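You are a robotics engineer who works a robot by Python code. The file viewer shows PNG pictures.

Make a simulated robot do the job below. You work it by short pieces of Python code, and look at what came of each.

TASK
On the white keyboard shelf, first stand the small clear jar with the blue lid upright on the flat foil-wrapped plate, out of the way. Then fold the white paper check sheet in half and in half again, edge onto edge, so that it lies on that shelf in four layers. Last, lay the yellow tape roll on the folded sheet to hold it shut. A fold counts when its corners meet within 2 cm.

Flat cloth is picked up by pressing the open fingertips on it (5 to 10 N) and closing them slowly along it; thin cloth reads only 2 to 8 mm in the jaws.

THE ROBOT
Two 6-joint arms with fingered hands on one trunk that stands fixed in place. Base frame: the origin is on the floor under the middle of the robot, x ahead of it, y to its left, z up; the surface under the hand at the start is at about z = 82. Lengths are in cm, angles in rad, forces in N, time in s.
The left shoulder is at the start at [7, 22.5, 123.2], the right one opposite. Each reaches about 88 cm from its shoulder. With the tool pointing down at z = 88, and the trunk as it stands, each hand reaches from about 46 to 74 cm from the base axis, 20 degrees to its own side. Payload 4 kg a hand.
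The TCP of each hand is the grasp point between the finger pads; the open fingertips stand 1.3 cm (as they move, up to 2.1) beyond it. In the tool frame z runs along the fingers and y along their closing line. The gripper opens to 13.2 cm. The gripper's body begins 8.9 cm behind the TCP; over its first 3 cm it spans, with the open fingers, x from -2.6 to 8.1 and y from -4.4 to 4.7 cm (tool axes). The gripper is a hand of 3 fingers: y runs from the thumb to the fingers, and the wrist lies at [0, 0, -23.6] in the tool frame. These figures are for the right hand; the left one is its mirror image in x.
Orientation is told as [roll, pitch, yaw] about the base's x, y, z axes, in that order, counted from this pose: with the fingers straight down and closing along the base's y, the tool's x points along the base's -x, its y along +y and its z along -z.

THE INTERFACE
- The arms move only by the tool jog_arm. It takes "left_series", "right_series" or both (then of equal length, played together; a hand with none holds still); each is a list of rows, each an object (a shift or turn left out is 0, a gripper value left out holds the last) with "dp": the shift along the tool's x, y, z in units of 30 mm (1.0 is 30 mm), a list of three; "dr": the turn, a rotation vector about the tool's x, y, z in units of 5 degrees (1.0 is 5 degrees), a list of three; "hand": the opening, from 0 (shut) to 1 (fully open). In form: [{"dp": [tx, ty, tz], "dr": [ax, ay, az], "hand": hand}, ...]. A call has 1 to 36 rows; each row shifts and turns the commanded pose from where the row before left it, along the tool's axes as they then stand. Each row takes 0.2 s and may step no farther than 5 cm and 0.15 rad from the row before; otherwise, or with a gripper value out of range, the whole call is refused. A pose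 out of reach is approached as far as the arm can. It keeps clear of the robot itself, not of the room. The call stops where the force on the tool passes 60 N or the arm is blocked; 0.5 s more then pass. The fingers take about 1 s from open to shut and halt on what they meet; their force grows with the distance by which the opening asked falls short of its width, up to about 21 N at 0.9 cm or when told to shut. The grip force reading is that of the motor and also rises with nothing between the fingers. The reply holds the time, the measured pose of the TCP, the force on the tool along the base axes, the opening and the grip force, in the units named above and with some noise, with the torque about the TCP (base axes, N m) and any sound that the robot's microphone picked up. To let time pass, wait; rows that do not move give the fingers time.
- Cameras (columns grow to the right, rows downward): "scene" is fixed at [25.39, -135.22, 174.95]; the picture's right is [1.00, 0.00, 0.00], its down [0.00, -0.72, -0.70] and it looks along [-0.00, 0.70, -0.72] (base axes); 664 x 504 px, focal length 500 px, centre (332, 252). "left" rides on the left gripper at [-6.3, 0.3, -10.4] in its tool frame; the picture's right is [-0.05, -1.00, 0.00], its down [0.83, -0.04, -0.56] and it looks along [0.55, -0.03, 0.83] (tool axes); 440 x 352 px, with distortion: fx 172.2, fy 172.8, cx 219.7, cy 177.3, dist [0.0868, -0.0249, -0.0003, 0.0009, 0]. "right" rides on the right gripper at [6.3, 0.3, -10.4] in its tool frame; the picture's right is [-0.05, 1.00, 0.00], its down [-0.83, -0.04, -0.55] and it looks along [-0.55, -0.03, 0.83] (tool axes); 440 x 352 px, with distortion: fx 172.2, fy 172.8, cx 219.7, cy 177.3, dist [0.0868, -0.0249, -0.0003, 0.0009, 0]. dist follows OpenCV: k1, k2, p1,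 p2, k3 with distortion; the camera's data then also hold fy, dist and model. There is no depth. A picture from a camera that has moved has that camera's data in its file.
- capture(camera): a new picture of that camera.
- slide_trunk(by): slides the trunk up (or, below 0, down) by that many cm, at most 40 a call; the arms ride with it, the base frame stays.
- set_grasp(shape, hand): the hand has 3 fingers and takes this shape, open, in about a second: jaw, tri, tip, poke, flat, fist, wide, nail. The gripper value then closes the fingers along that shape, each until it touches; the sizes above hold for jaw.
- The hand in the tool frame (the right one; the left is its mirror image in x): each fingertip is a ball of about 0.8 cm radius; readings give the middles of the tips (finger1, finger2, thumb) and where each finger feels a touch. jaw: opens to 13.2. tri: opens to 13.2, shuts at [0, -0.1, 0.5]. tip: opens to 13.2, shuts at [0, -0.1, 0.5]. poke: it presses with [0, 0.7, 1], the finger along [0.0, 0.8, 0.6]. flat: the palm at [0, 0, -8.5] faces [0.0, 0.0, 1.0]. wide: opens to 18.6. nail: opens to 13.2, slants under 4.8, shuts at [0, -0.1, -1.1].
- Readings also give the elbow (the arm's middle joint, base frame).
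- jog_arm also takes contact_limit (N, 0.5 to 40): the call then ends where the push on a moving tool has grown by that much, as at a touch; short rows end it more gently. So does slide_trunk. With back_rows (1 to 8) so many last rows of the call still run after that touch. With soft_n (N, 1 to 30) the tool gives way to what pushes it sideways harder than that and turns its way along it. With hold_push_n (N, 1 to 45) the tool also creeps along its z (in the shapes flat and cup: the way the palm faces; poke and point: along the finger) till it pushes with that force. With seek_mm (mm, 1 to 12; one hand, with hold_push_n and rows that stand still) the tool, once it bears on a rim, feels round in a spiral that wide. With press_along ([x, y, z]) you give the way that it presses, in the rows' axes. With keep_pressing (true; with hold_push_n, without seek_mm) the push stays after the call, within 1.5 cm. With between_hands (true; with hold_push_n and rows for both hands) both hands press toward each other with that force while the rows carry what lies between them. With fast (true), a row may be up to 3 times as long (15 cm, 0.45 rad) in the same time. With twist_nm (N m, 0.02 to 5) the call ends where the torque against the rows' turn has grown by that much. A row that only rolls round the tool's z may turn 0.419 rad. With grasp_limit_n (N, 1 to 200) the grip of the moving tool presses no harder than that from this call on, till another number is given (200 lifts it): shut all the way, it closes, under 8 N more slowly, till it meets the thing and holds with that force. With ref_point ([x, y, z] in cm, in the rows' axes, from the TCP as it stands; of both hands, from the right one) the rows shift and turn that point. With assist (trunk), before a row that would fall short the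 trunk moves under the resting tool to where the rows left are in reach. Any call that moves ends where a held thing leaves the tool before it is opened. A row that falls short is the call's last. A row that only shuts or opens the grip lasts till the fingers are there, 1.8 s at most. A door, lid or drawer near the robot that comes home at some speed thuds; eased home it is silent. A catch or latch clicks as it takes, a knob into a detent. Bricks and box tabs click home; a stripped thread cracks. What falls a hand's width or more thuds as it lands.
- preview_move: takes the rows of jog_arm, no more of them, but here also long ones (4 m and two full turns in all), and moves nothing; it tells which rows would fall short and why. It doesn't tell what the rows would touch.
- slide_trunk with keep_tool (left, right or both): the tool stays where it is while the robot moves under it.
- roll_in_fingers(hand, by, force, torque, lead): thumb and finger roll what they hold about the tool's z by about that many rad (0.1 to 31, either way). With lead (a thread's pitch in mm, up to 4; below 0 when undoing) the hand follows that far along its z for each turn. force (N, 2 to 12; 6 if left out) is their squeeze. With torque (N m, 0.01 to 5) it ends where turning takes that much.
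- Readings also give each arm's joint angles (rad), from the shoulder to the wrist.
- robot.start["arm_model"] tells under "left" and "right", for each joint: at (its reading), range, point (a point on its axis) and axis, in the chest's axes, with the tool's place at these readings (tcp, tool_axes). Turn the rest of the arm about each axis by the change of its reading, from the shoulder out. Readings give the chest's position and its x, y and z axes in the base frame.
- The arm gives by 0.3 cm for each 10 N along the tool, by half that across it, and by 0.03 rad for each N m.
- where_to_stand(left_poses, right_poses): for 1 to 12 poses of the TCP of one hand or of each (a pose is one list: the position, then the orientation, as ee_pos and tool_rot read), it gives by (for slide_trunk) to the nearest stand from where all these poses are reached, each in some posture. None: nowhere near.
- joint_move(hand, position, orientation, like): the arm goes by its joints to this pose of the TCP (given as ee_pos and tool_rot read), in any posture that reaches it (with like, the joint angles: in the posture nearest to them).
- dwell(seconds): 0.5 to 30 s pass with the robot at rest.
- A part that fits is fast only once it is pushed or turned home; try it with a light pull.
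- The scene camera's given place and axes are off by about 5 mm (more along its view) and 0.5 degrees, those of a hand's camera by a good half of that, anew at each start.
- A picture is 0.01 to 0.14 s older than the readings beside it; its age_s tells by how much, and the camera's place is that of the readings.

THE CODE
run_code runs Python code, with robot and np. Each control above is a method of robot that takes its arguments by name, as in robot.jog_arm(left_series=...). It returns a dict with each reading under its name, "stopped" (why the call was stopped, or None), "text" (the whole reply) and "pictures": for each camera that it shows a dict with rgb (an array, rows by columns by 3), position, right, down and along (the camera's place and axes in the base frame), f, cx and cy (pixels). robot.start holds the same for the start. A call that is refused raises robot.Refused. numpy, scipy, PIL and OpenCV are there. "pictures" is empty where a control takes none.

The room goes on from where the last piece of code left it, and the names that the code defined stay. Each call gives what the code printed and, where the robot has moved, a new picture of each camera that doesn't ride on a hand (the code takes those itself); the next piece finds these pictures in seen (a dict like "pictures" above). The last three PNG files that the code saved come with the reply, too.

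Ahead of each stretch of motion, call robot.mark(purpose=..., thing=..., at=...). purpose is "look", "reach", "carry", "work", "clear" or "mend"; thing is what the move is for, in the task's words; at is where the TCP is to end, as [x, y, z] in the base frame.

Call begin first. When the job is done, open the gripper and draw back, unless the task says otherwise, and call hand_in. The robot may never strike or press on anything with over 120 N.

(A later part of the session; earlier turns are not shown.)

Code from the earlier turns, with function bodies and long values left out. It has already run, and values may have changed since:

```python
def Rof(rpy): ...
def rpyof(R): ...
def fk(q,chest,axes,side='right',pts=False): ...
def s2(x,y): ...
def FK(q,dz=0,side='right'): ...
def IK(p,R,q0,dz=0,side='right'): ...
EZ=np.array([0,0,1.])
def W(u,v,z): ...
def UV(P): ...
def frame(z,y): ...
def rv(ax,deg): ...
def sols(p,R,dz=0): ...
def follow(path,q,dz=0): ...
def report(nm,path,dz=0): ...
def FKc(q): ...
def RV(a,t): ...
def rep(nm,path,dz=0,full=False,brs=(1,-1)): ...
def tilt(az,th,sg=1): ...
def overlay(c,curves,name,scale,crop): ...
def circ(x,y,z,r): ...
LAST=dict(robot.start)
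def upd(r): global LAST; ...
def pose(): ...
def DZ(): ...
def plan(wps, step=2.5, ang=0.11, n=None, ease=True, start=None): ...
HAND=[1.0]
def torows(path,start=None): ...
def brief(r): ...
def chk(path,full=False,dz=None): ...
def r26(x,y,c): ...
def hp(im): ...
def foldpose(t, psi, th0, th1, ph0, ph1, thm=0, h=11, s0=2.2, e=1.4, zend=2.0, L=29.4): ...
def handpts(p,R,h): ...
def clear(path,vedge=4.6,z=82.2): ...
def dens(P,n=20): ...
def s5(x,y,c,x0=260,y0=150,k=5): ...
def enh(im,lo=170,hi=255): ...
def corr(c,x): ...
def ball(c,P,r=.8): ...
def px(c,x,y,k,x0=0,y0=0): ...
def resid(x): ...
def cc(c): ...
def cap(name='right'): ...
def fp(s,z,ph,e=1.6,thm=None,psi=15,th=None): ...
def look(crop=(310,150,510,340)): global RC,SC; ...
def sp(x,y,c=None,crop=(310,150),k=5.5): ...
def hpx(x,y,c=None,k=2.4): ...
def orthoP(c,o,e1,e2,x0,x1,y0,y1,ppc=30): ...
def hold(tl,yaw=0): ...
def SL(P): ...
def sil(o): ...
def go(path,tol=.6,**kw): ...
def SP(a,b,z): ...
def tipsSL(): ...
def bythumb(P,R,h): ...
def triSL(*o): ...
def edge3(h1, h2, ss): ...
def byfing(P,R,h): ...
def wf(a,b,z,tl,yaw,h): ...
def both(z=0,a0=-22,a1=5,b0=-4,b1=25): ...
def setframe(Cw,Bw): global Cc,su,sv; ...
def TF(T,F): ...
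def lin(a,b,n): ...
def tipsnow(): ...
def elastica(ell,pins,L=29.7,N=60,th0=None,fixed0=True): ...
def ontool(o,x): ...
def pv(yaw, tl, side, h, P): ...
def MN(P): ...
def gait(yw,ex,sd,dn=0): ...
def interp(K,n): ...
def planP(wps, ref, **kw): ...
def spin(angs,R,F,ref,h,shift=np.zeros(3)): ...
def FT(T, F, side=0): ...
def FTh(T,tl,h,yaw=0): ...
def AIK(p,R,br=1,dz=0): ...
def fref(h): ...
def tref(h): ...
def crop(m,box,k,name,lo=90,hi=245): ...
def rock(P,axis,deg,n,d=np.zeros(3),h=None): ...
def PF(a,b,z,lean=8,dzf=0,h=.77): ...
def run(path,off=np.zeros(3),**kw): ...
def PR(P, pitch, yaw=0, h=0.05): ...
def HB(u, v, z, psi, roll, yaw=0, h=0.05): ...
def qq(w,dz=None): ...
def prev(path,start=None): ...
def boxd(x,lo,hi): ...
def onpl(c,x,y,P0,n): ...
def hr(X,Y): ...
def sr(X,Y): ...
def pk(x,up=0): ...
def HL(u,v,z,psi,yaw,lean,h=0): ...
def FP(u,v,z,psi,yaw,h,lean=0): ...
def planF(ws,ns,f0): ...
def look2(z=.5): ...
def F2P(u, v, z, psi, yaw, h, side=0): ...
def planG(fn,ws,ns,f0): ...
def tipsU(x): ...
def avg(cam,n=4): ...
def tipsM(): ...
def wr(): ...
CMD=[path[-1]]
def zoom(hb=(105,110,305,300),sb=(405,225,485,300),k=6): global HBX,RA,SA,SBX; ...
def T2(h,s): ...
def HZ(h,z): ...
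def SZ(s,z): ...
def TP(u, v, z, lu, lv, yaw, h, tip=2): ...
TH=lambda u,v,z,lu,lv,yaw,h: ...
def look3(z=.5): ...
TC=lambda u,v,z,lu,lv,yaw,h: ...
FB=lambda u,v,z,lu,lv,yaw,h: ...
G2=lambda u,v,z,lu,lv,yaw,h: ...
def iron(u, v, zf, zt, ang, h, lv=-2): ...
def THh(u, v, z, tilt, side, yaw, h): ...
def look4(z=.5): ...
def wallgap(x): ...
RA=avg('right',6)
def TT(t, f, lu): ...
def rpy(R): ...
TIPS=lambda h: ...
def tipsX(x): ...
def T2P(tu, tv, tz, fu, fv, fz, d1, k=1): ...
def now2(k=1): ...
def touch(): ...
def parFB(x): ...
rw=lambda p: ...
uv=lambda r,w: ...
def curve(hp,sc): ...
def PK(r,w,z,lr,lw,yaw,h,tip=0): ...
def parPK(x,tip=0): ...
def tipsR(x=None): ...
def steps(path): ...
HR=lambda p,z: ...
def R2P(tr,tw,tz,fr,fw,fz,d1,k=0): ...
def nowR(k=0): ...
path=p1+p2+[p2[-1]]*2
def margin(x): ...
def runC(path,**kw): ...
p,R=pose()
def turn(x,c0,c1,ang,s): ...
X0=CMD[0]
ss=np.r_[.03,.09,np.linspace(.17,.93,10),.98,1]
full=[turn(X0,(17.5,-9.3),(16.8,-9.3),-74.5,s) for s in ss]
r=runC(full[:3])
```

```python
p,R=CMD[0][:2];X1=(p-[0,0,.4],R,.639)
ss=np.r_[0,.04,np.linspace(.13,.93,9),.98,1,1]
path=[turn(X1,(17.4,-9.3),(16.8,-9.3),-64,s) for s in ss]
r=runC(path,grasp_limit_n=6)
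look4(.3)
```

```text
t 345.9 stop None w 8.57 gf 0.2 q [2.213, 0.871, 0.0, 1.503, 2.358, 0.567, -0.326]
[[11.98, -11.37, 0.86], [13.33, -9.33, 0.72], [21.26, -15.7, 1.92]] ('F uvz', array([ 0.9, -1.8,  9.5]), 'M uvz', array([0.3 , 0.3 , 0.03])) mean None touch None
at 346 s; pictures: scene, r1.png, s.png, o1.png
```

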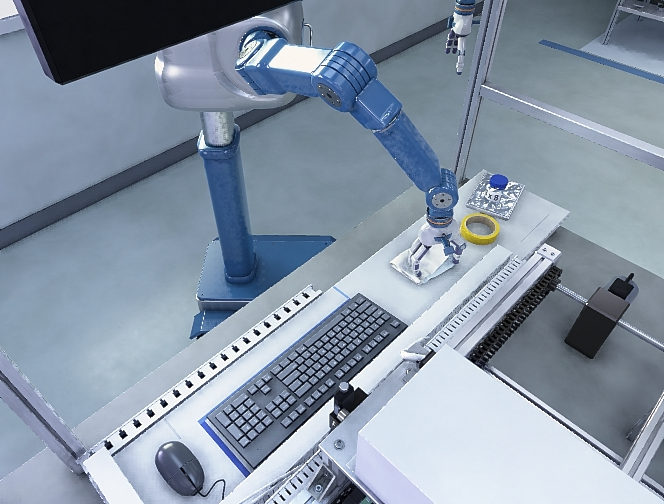

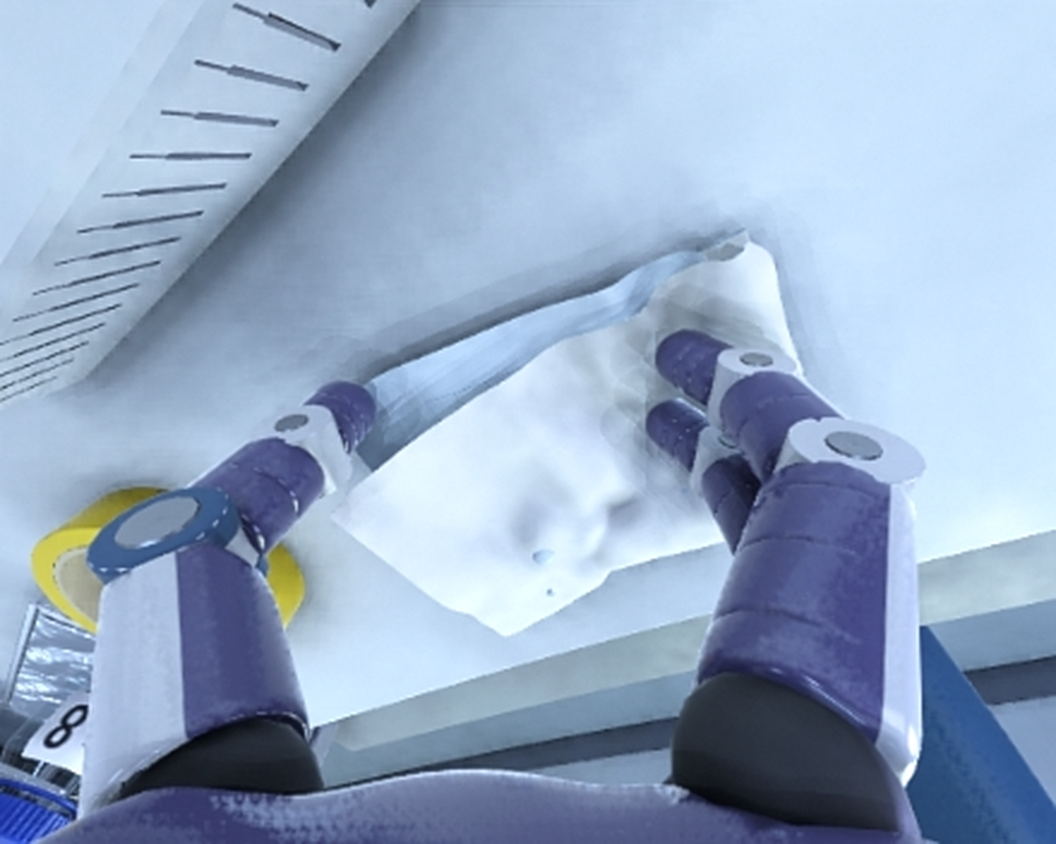

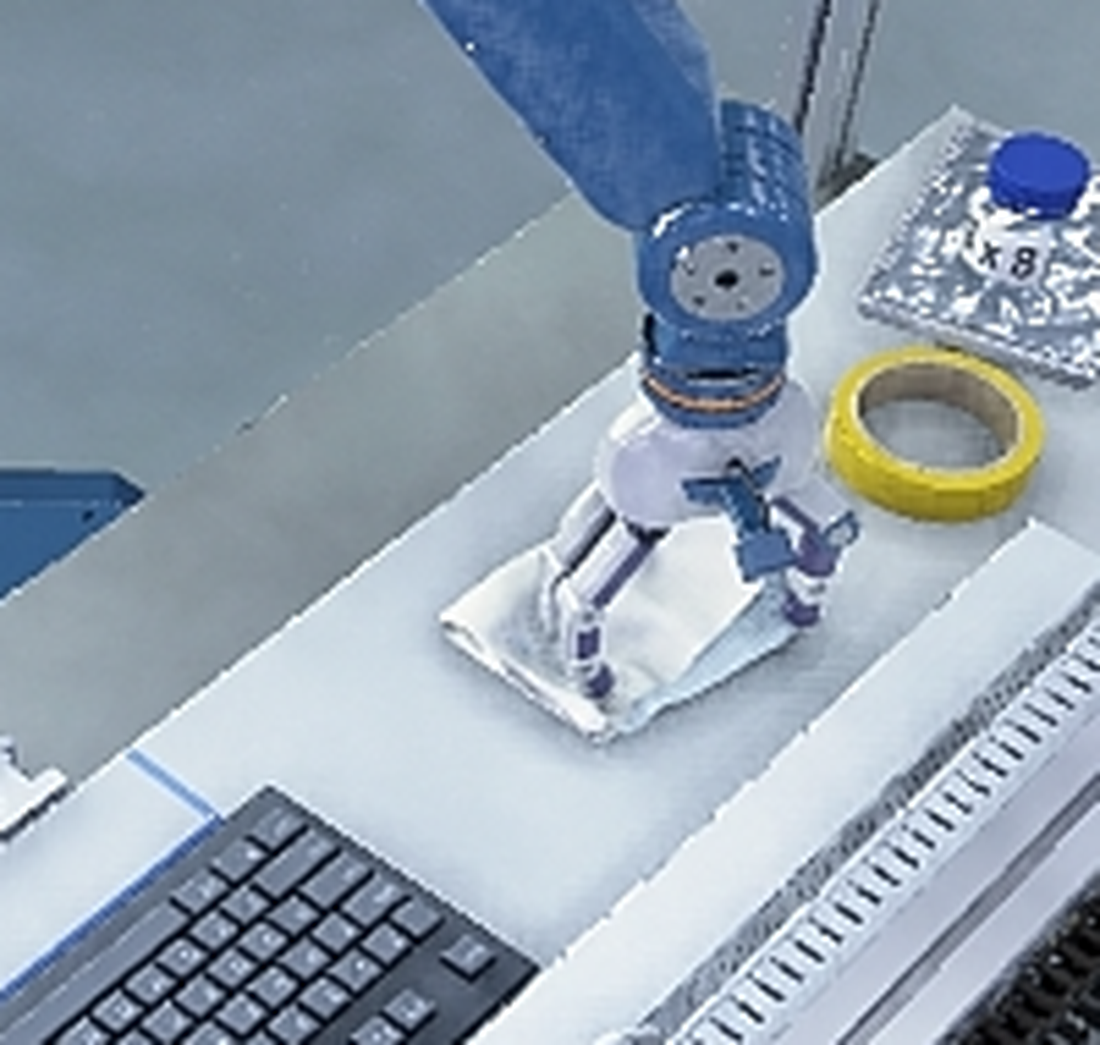

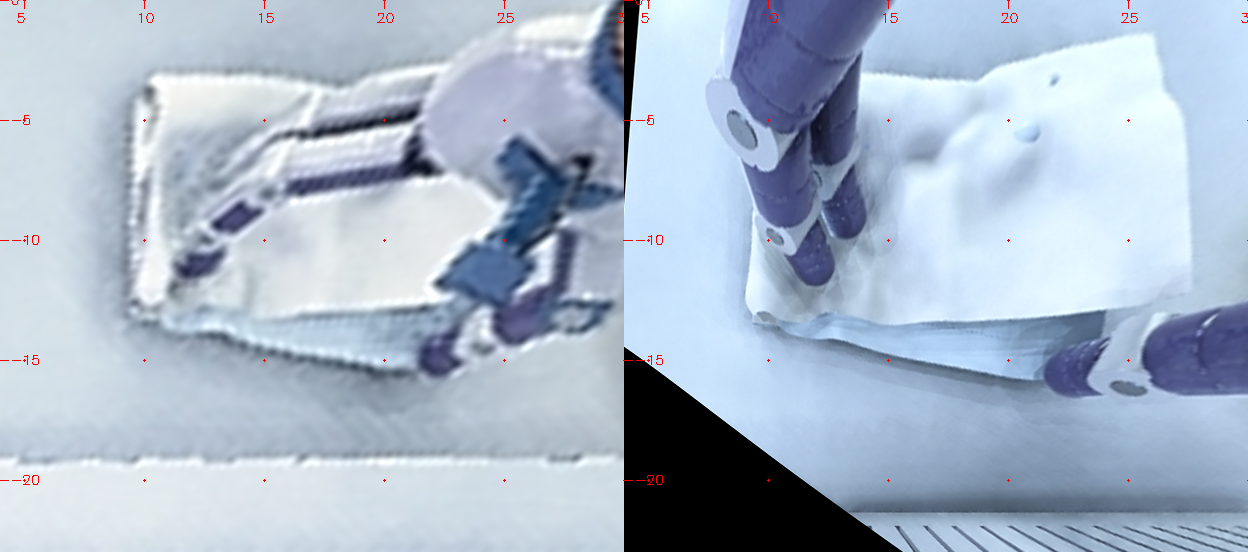

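```python
a=np.array(now2(0));print(a.round(2));hh=CMD[0][2]
T=tipsX(CMD[0]);mid=T[:2,:2].mean(0);dirv=a[:2]-mid;dirv/=np.linalg.norm(dirv)
c=a.copy();c[2]=3.9;c[:2]-=dirv*.45
d=c.copy();d[:2]-=dirv*1.45
p1=[(p,R,hh) for p,R,h in planG(lambda *x:T2P(*x,0),[c],(4,),a)]
print(tipsX(p1[-1]).round(2))
p2=[T2P(*(c+(d-c)*i/3),0) for i in range(1,4)]
path=p1+p2+[p2[-1]]*2
print([round(float(x[2]),3) for x in path],T2P.x,min(wallgap(x) for x in path))
r=runC(path,grasp_limit_n=6)
look4(1.5)
```

```text
[ 21.04 -15.85   1.75  11.88 -11.49   0.48  -0.06]
[[ 11.9  -11.5    0.49]
 [ 13.22  -9.45   0.43]
 [ 20.64 -15.59   3.89]]
[0.639, 0.639, 0.639, 0.639, 0.609, 0.575, 0.541, 0.541, 0.541] [-17.97  13.18  57.37   0.54] 3.83
t 348.2 stop None w 6.95 gf 0.1 q [2.512, 1.304, 0.0, 1.693, 1.759, 0.525, -0.082]
[[12.08, -11.34, 0.8], [13.5, -9.48, 0.77], [19.62, -14.68, 4.07]] ('F uvz', array([ 0. , -1.4,  9.1]), 'M uvz', array([0.15, 0.26, 0.05])) mean [-0.41, -0.94, 8.68] touch None
at 348 s; pictures: scene, r1.png, s.png, o1.png
```

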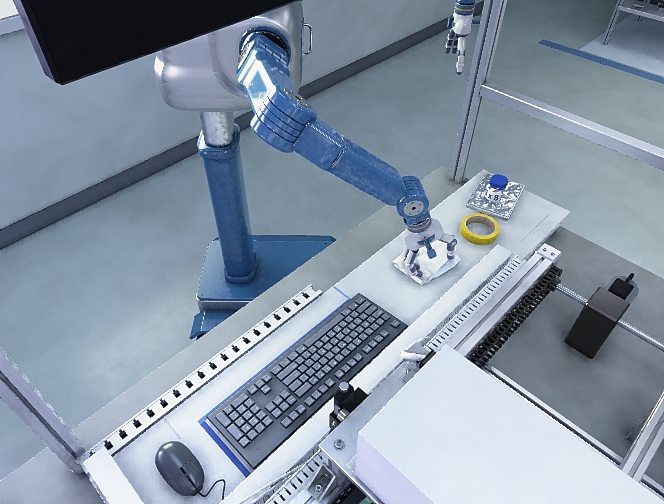

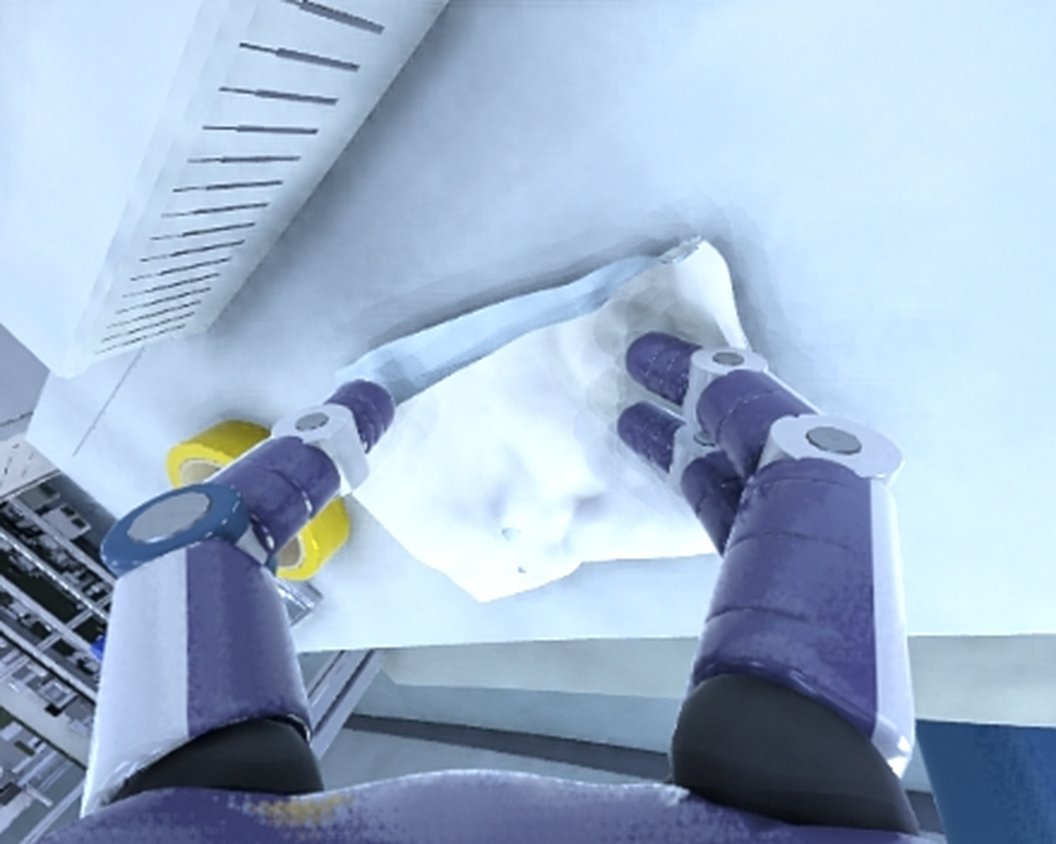

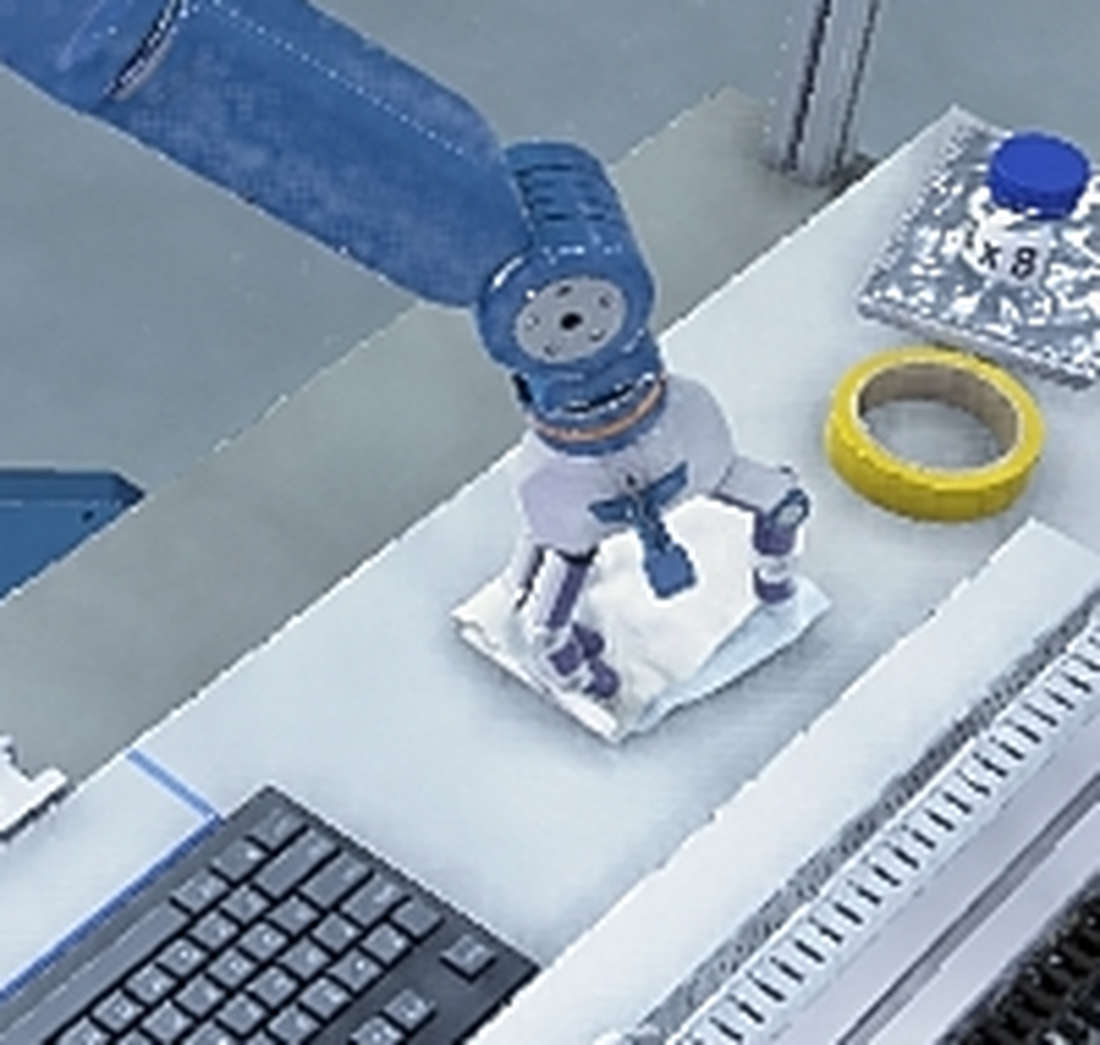

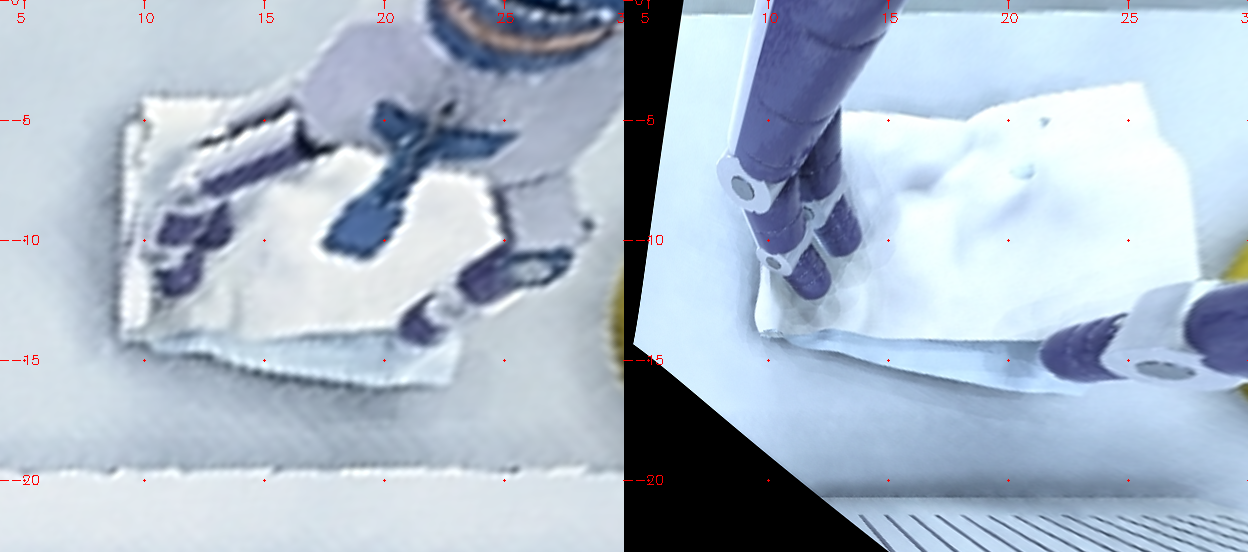

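```python
zoom(hb=(125,90,320,215),sb=(385,235,468,292),k=6)
crop(RA['m'],(125,90,320,215),6,'c1.png',150,255)
```

```text
at 348 s; pictures: c2.png, c1.png
```

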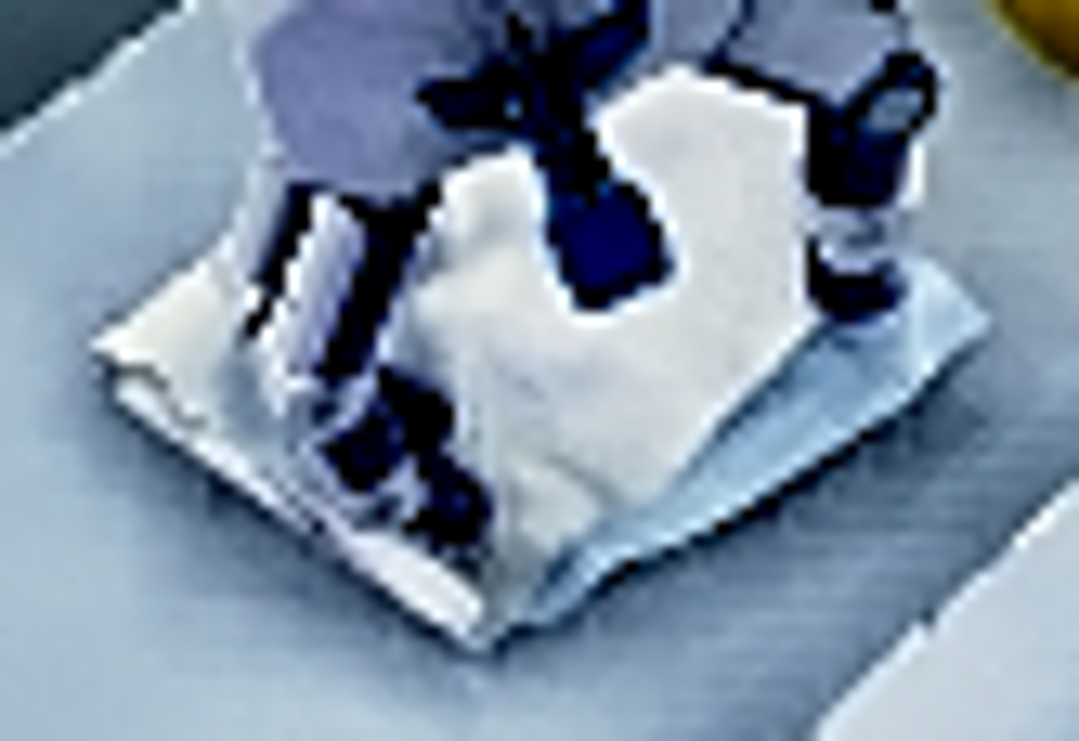

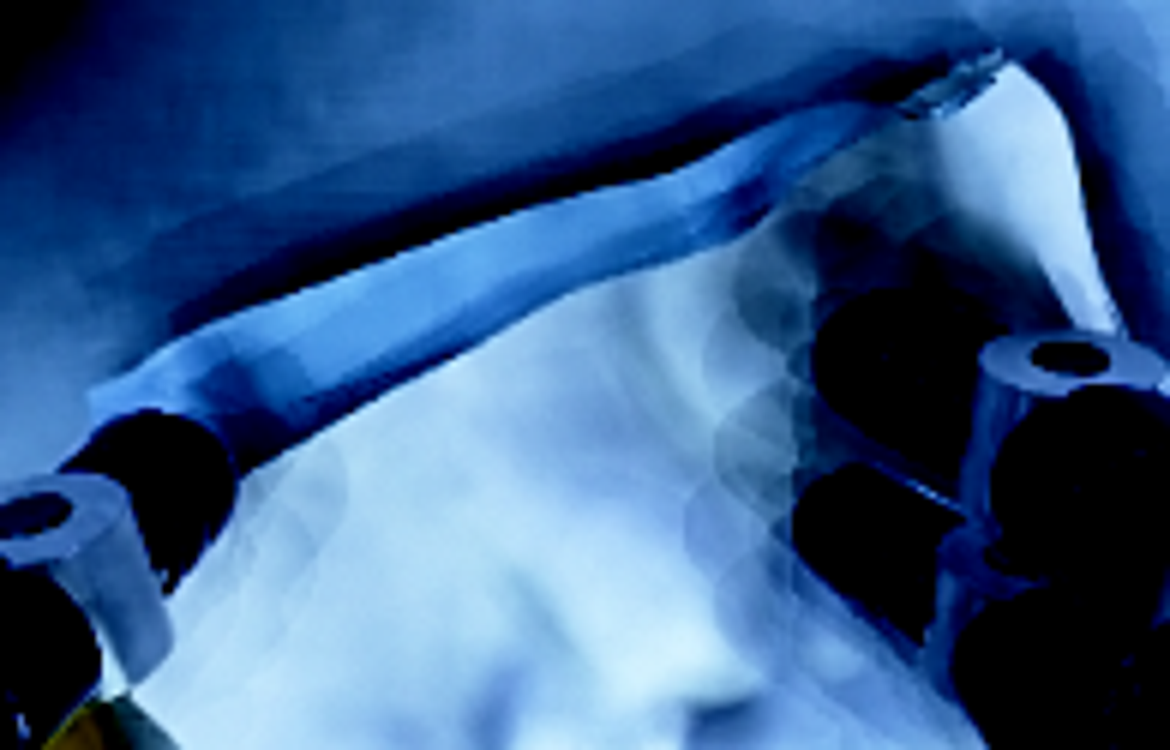

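```python
VX=np.array([0.,0]);ER=np.array([1.,0]);EW=np.array([0,1.])
print('Dp',T2((88,392),(992,318)),'rimcorner',T2((1000,50),(480,650)))
print('L3',curve([(205,325),(330,278),(500,215),(660,175)],[(992,318),(900,395),(760,490),(620,570),(540,620)]))
print('L4',curve([(245,475),(420,380),(570,292),(730,240)],[(830,312),(740,405),(660,490),(560,555)]))
for z in (1,2): print(z,[HZ(p,z).tolist() for p in [(205,325),(330,278),(500,215),(660,175)]],[HZ(p,z).tolist() for p in [(245,475),(420,380),(570,292),(730,240)]],'rim',[HZ(p,z).tolist() for p in [(1070,130),(1085,230),(1120,330)]])
```

```text
Dp (array([ 21.9, -16.4,   2.4]), 0.04) rimcorner (array([  9.7, -13.8,   0.7]), 0.05)
L3 [([19.2, -16.2, 2.2], 0.02), ([17.3, -15.8, 1.8], 0.01), ([15.0, -15.3, 1.5], 0.0), ([13.2, -14.6, 0.9], 0.03)]
L4 [([19.2, -14.4, 3.2], 0.06), ([16.9, -14.1, 2.1], 0.03), ([14.8, -14.1, 1.4], 0.02), ([12.8, -13.7, 1.1], 0.03)]
1 [[20.5, -16.3], [18.0, -15.8], [15.2, -15.2], [13.2, -14.6]] [[21.9, -14.1], [17.8, -14.0], [15.0, -14.0], [12.9, -13.6]] rim [[9.5, -12.9], [9.7, -12.0], [9.8, -10.8]]
2 [[19.5, -16.2], [17.2, -15.8], [14.7, -15.3], [12.8, -14.7]] [[20.7, -14.2], [17.0, -14.1], [14.4, -14.1], [12.5, -13.8]] rim [[9.4, -13.1], [9.6, -12.3], [9.7, -11.2]]
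at 348 s; pictures: none, as the robot has not moved
```

```python
a=np.array(now2(0));print(a.round(2))
c=a.copy();c[:2]+=dirv*1.35;c[2]=3.75
d=c.copy();d[2]=.5;d[5]=.6
p1=[T2P(*(a+(c-a)*i/3),0) for i in range(1,4)]
p2=planG(lambda *x:T2P(*x,0),[d],(6,),c)
# the opening goes down in two steps only
h0=p1[-1][2];h1=p2[-1][2];hs=[h0,(h0+h1)/2,(h0+h1)/2,h1,h1,h1] if h0-h1>.05 else [h0,h0,h1,h1,h1,h1]
p2=[(p,R,h) for (p,R,_),h in zip(p2,hs)]
path=p1+p2+[p2[-1]]*3
print([round(float(x[2]),3) for x in path],T2P.x,min(wallgap(x) for x in path))
r=runC(path,grasp_limit_n=6)
look4(.3)
```

```text
[ 19.44 -14.83   3.9   11.88 -11.49   0.48  -0.06]
[0.571, 0.602, 0.633, 0.633, 0.633, 0.591, 0.591, 0.591, 0.591, 0.591, 0.591, 0.591] [ 1.6   0.61 57.68  0.59] 3.92
t 350.8 stop None w 6.81 gf 1.2 q [2.121, 0.766, 0.0, 1.407, 2.494, 0.668, -0.379]
[[12.29, -11.43, 0.93], [13.51, -9.3, 0.85], [20.06, -14.95, 0.83]] ('F uvz', array([-2.3,  0.4,  8.4]), 'M uvz', array([-0.06, -0.1 , -0.05])) mean [-0.24, -1.1, 8.47] touch [-, -, [-0.55, -4.69, 1.28]]
at 351 s; pictures: scene, r1.png, s.png, o1.png
```

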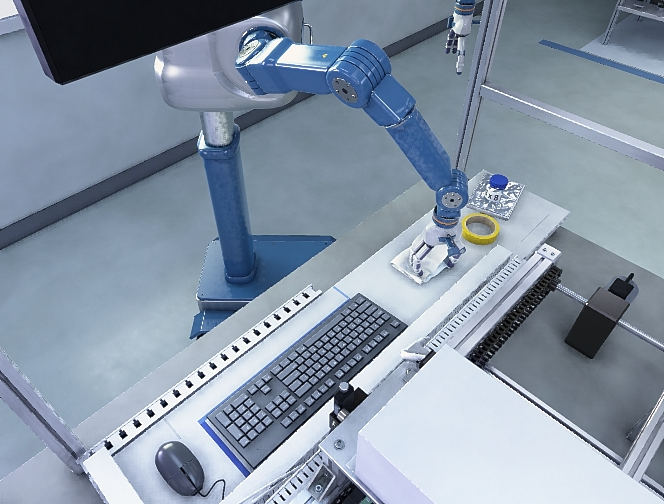

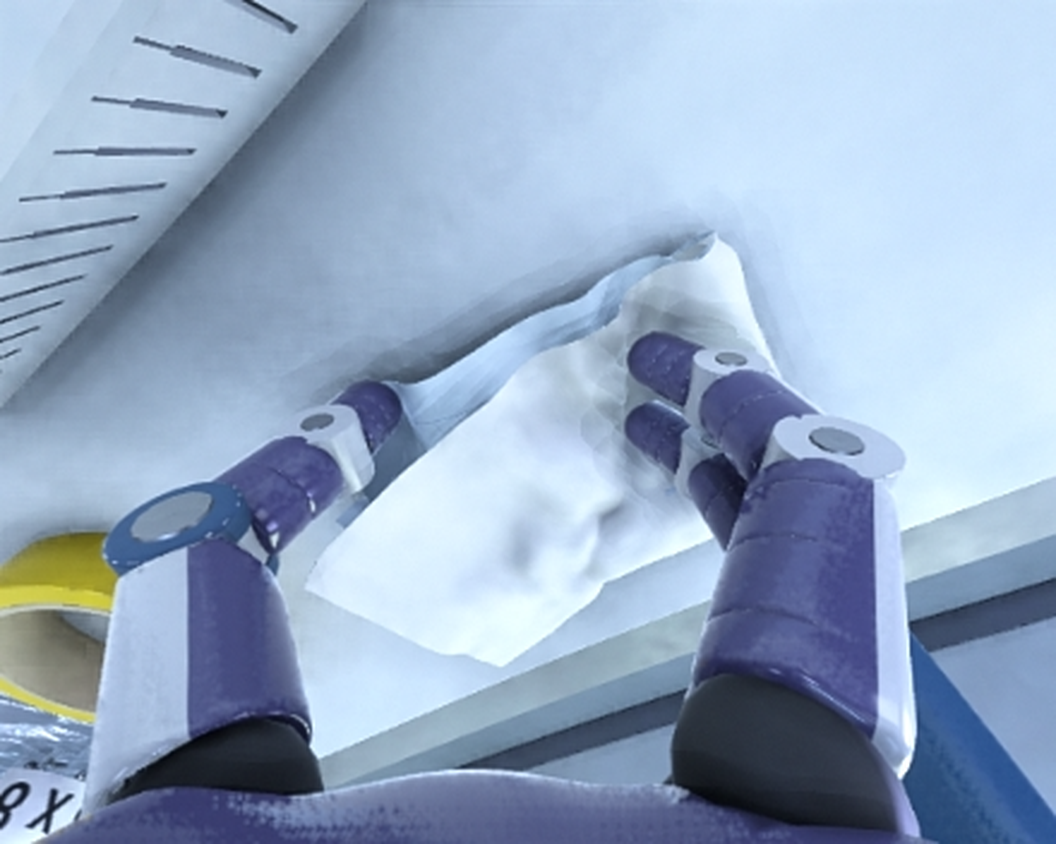

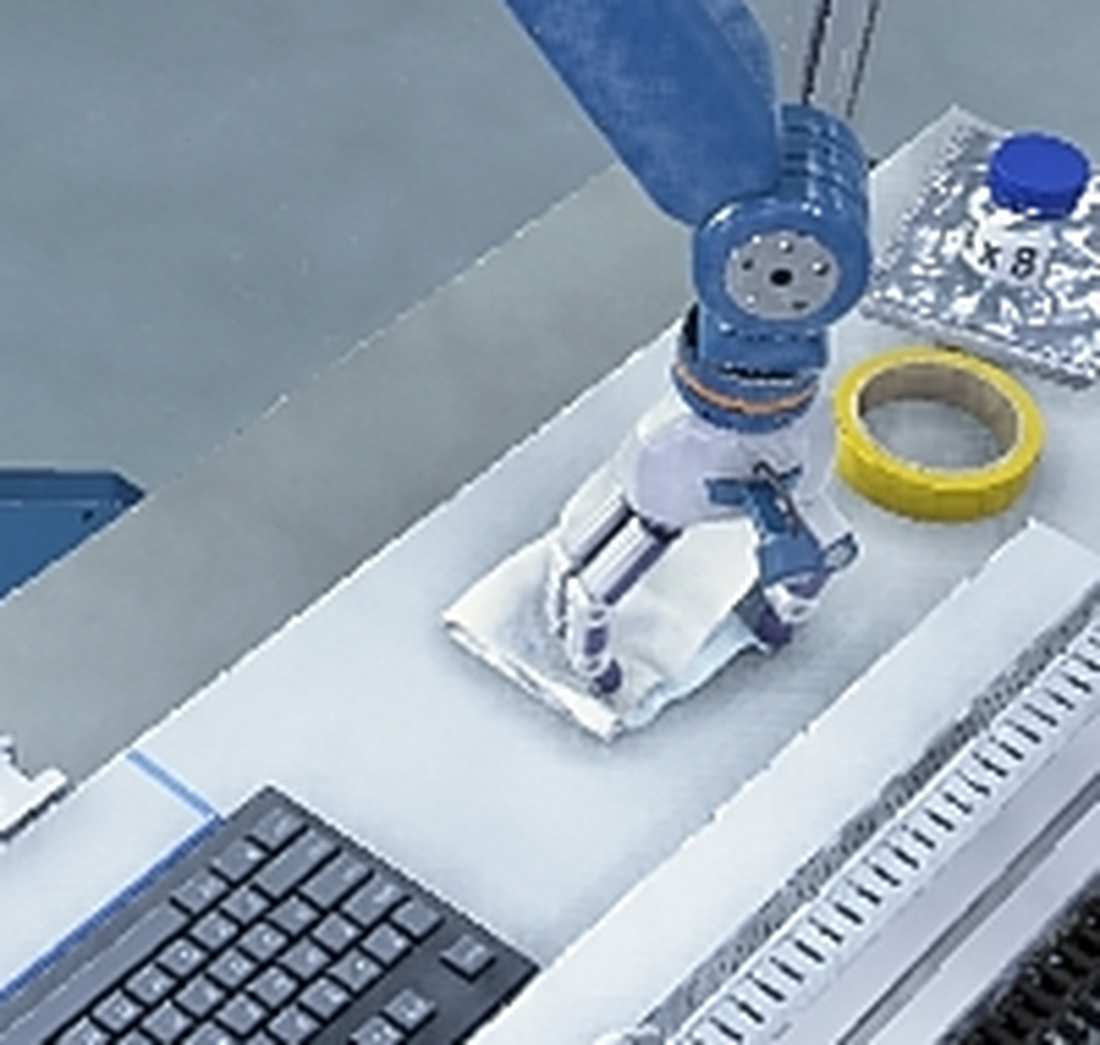

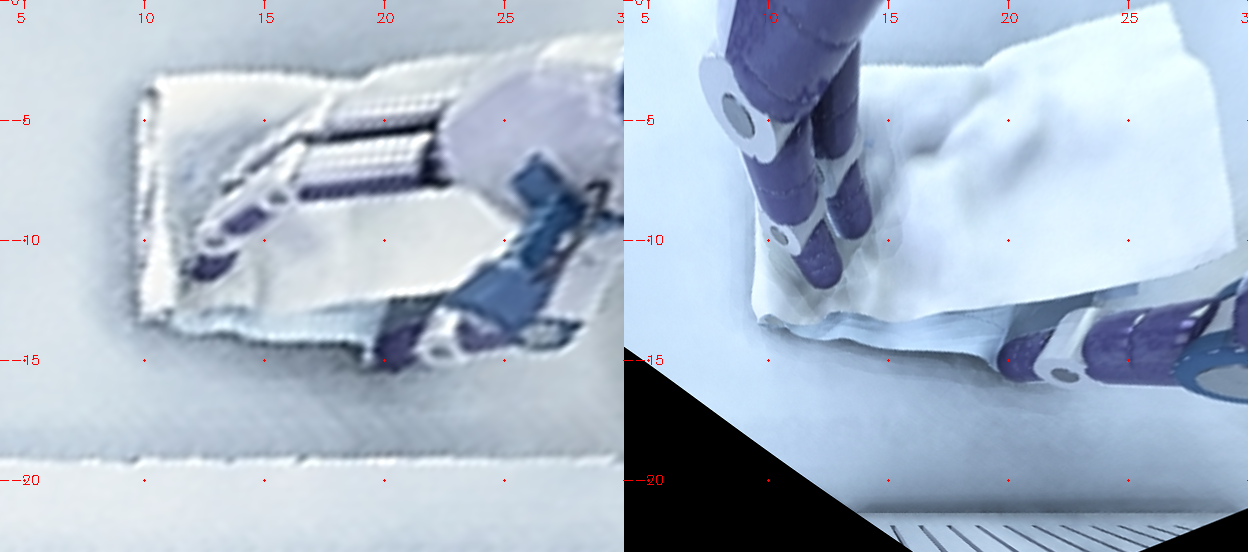

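```python
zoom(hb=(120,120,240,255),sb=(385,230,468,292),k=7)
crop(RA['m'],(120,120,240,255),7,'c1.png',60,240)
print(LAST['right_fingertips'])
```

```text
[[1.21, 4.32, 0.44], [-1.25, 4.43, 0.48], [0.02, -4.13, 0.38]]
at 351 s; pictures: c2.png, c1.png
```

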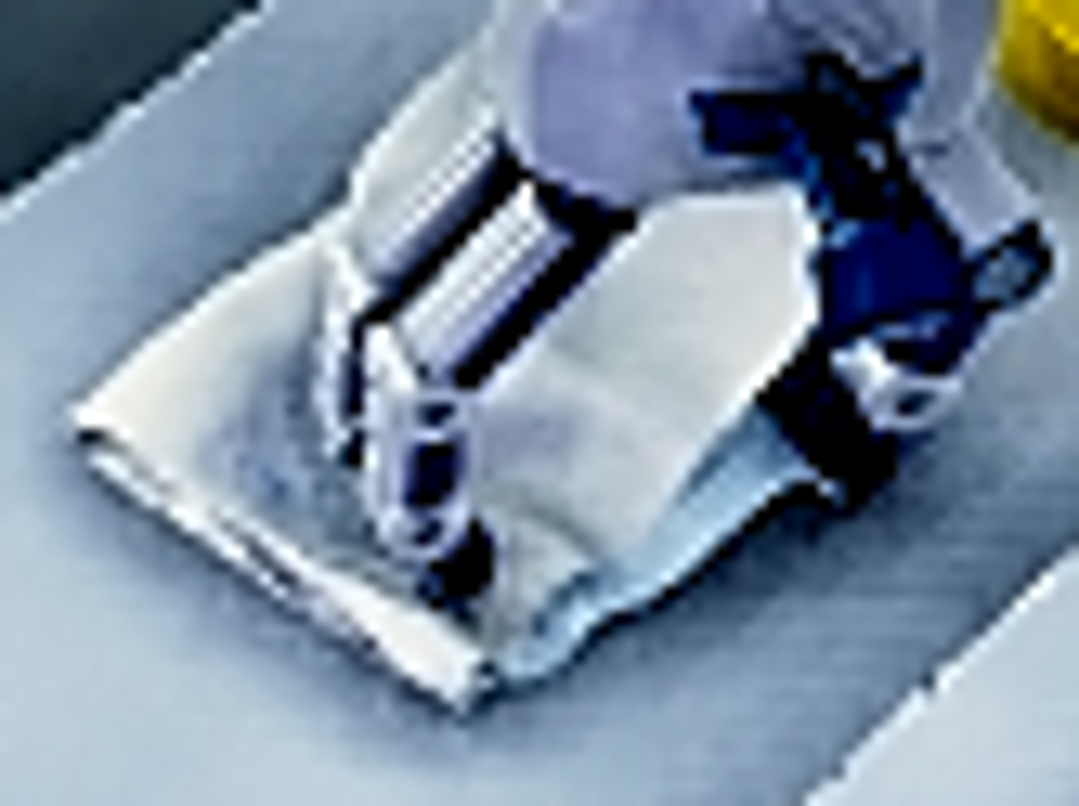

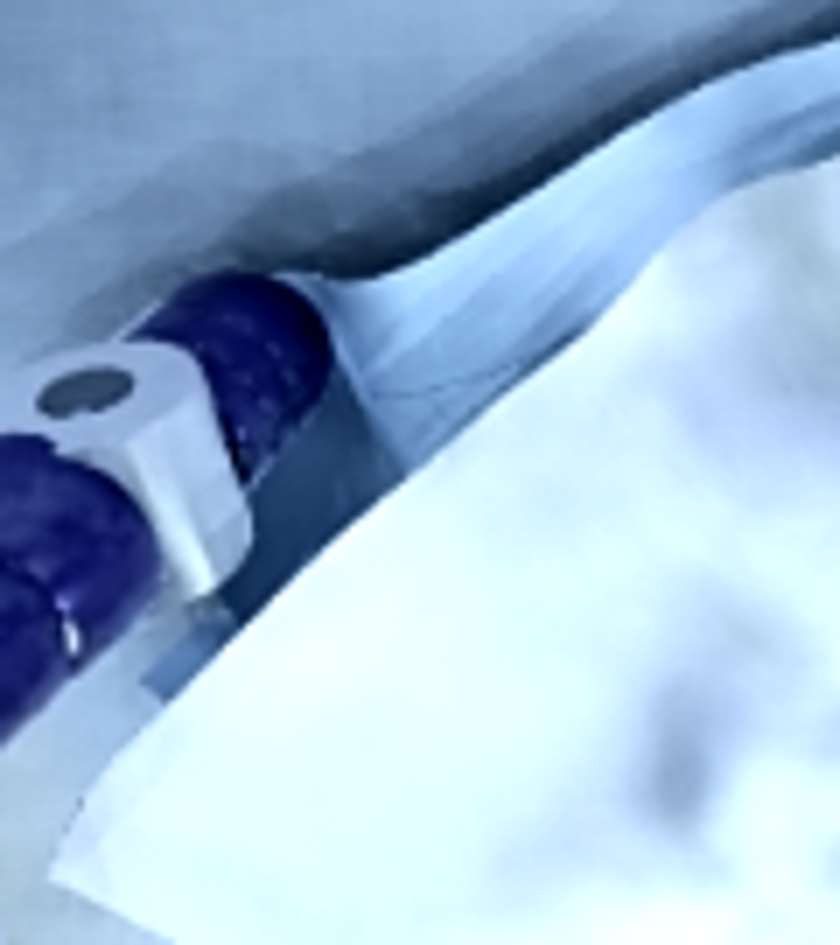

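```python
p,R,h=CMD[0]
path=[(p,R,.618)]*4
r=runC(path,grasp_limit_n=1);print(LAST['right_fingertips'])
look4(.3)
```

```text
t 354.3 stop None w 8.26 gf 0.0 q [2.119, 0.761, 0.0, 1.401, 2.499, 0.677, -0.38]
[[11.86, -11.32, 0.82], [13.21, -9.33, 0.69], [20.92, -15.66, 0.64]] ('F uvz', array([0.8, 0.6, 2.8]), 'M uvz', array([ 0.08,  0.06, -0.02])) mean [0.04, -0.09, 1.36] touch None
[[1.28, 4.94, 0.56], [-1.13, 4.86, 0.64], [0.09, -5.04, 0.47]]
at 354 s; pictures: scene, r1.png, s.png, o1.png
```

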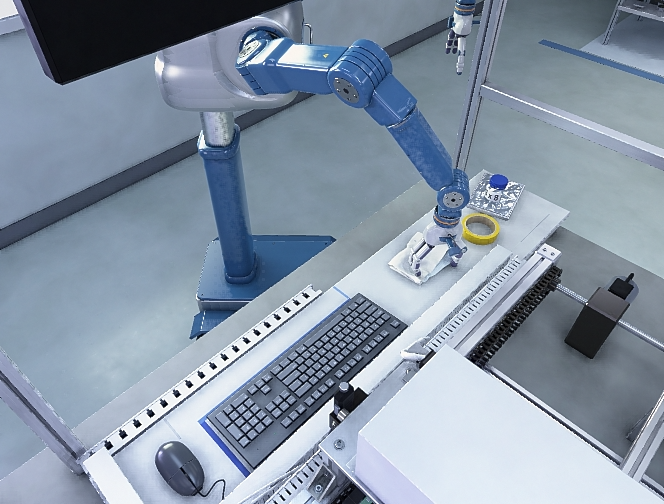

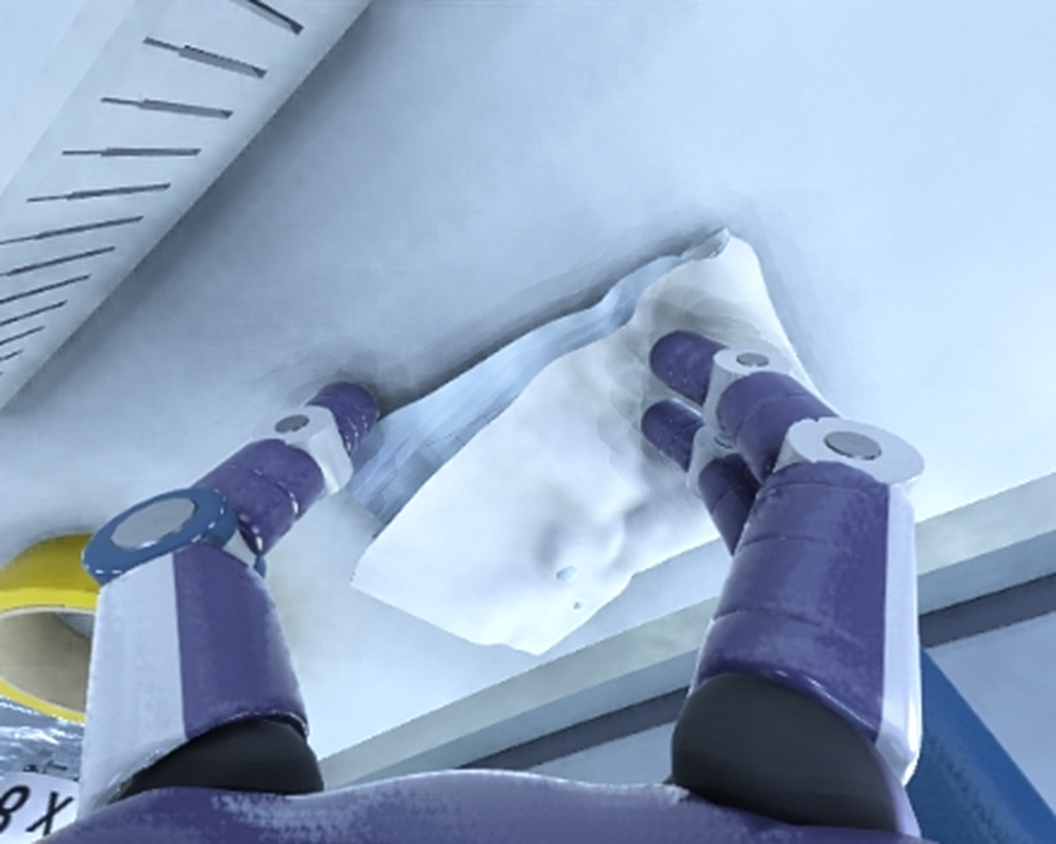

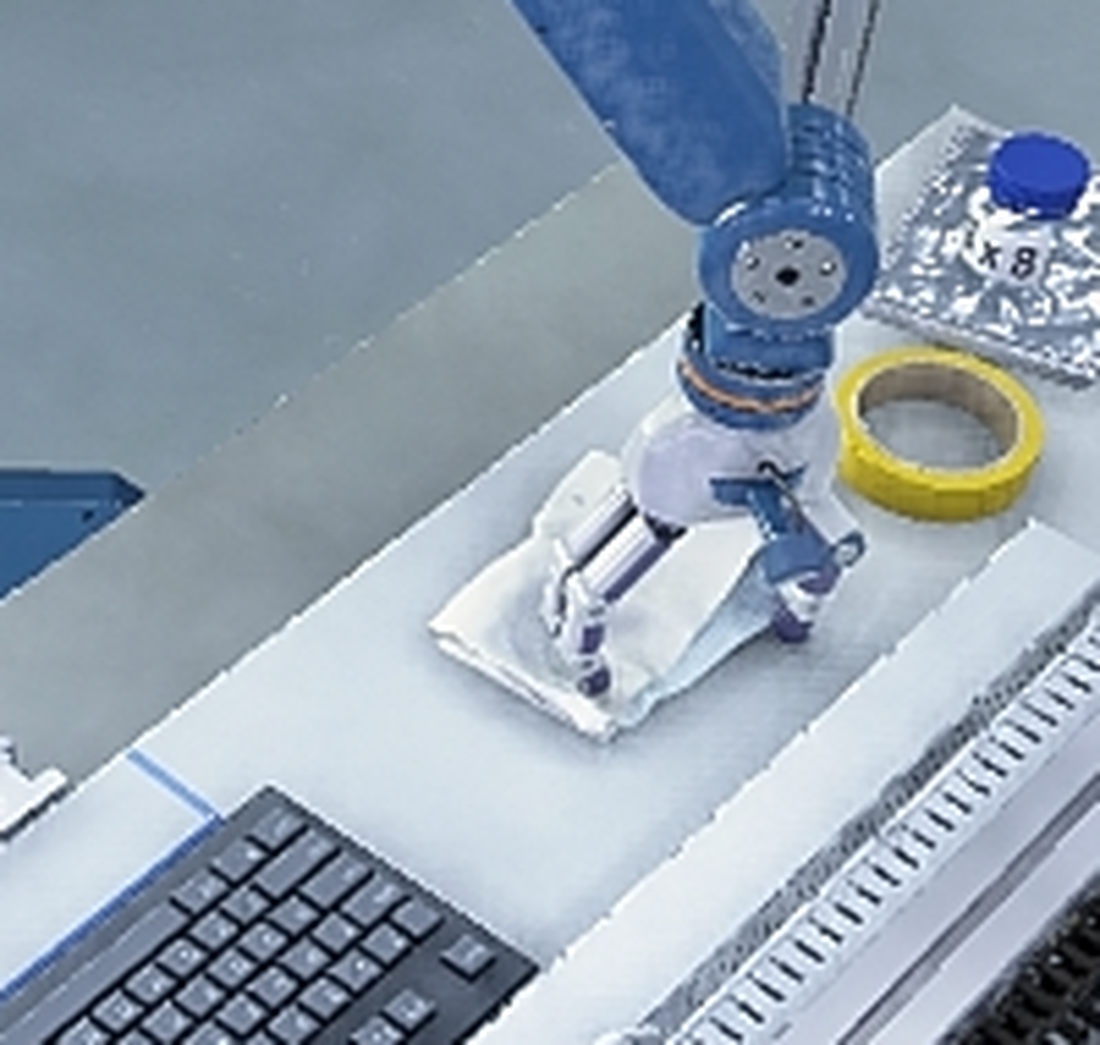

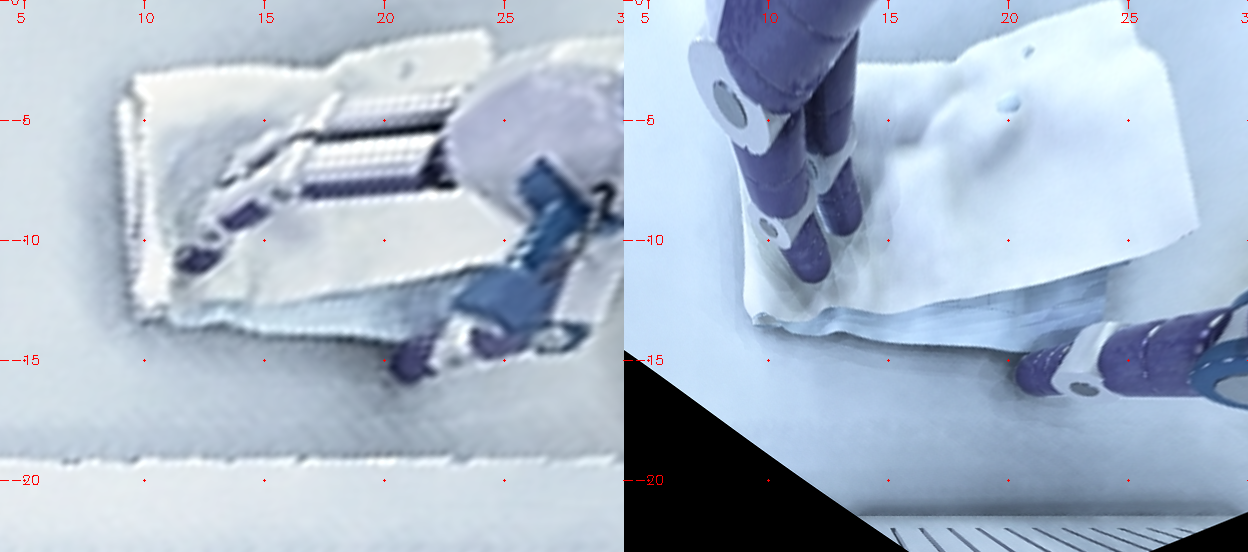

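```python
for v in (-16,-16.5,-17):
    print(v,[(yaw,h,wallgap(TH(19,v,.5,0,0,yaw,h)),margin(TH(19,v,.5,0,0,yaw,h))[0]) for yaw in (0,25) for h in (.1,.3,.5)])
print([(lv,wallgap(TH(19,-16.8,.5,0,lv,0,.3))) for lv in (-10,-5,0,5)],[(lv,margin(TH(19,-16.8,.5,0,lv,0,.3))) for lv in (-15,-10,-5,0,5)])
print([(lu,lv,margin(TH(19,-12,.5,lu,lv,20,.3))) for lu in (0,10,20) for lv in (-15,-10,-5)])
```

```text
-16 [(0, 0.1, 1.67, 0.17), (0, 0.3, 2.26, 0.24), (0, 0.5, 2.85, 0.3), (25, 0.1, 1.88, 0.18), (25, 0.3, 2.41, 0.27), (25, 0.5, 2.95, 0.35)]
-16.5 [(0, 0.1, 1.17, 0.15), (0, 0.3, 1.76, 0.21), (0, 0.5, 2.35, 0.28), (25, 0.1, 1.38, 0.16), (25, 0.3, 1.91, 0.24), (25, 0.5, 2.45, 0.32)]
-17 [(0, 0.1, 0.67, 0.12), (0, 0.3, 1.26, 0.19), (0, 0.5, 1.85, 0.25), (25, 0.1, 0.88, 0.13), (25, 0.3, 1.41, 0.21), (25, 0.5, 1.95, 0.3)]
[(-10, 0.84), (-5, 1.14), (0, 1.46), (5, 1.79)] [(-15, (-0.18, 3.04)), (-10, (-0.07, 2.93)), (-5, (0.05, 2.81)), (0, (0.2, 2.67)), (5, (0.39, 2.47))]
[(0, -15, (0.0, 2.86)), (0, -10, (0.13, 2.73)), (0, -5, (0.29, 2.57)), (10, -15, (0.07, 2.79)), (10, -10, (0.19, 2.67)), (10, -5, (0.33, 2.54)), (20, -15, (0.12, 2.74)), (20, -10, (0.23, 2.64)), (20, -5, (0.34, 2.52))]
at 354 s; pictures: none, as the robot has not moved
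```

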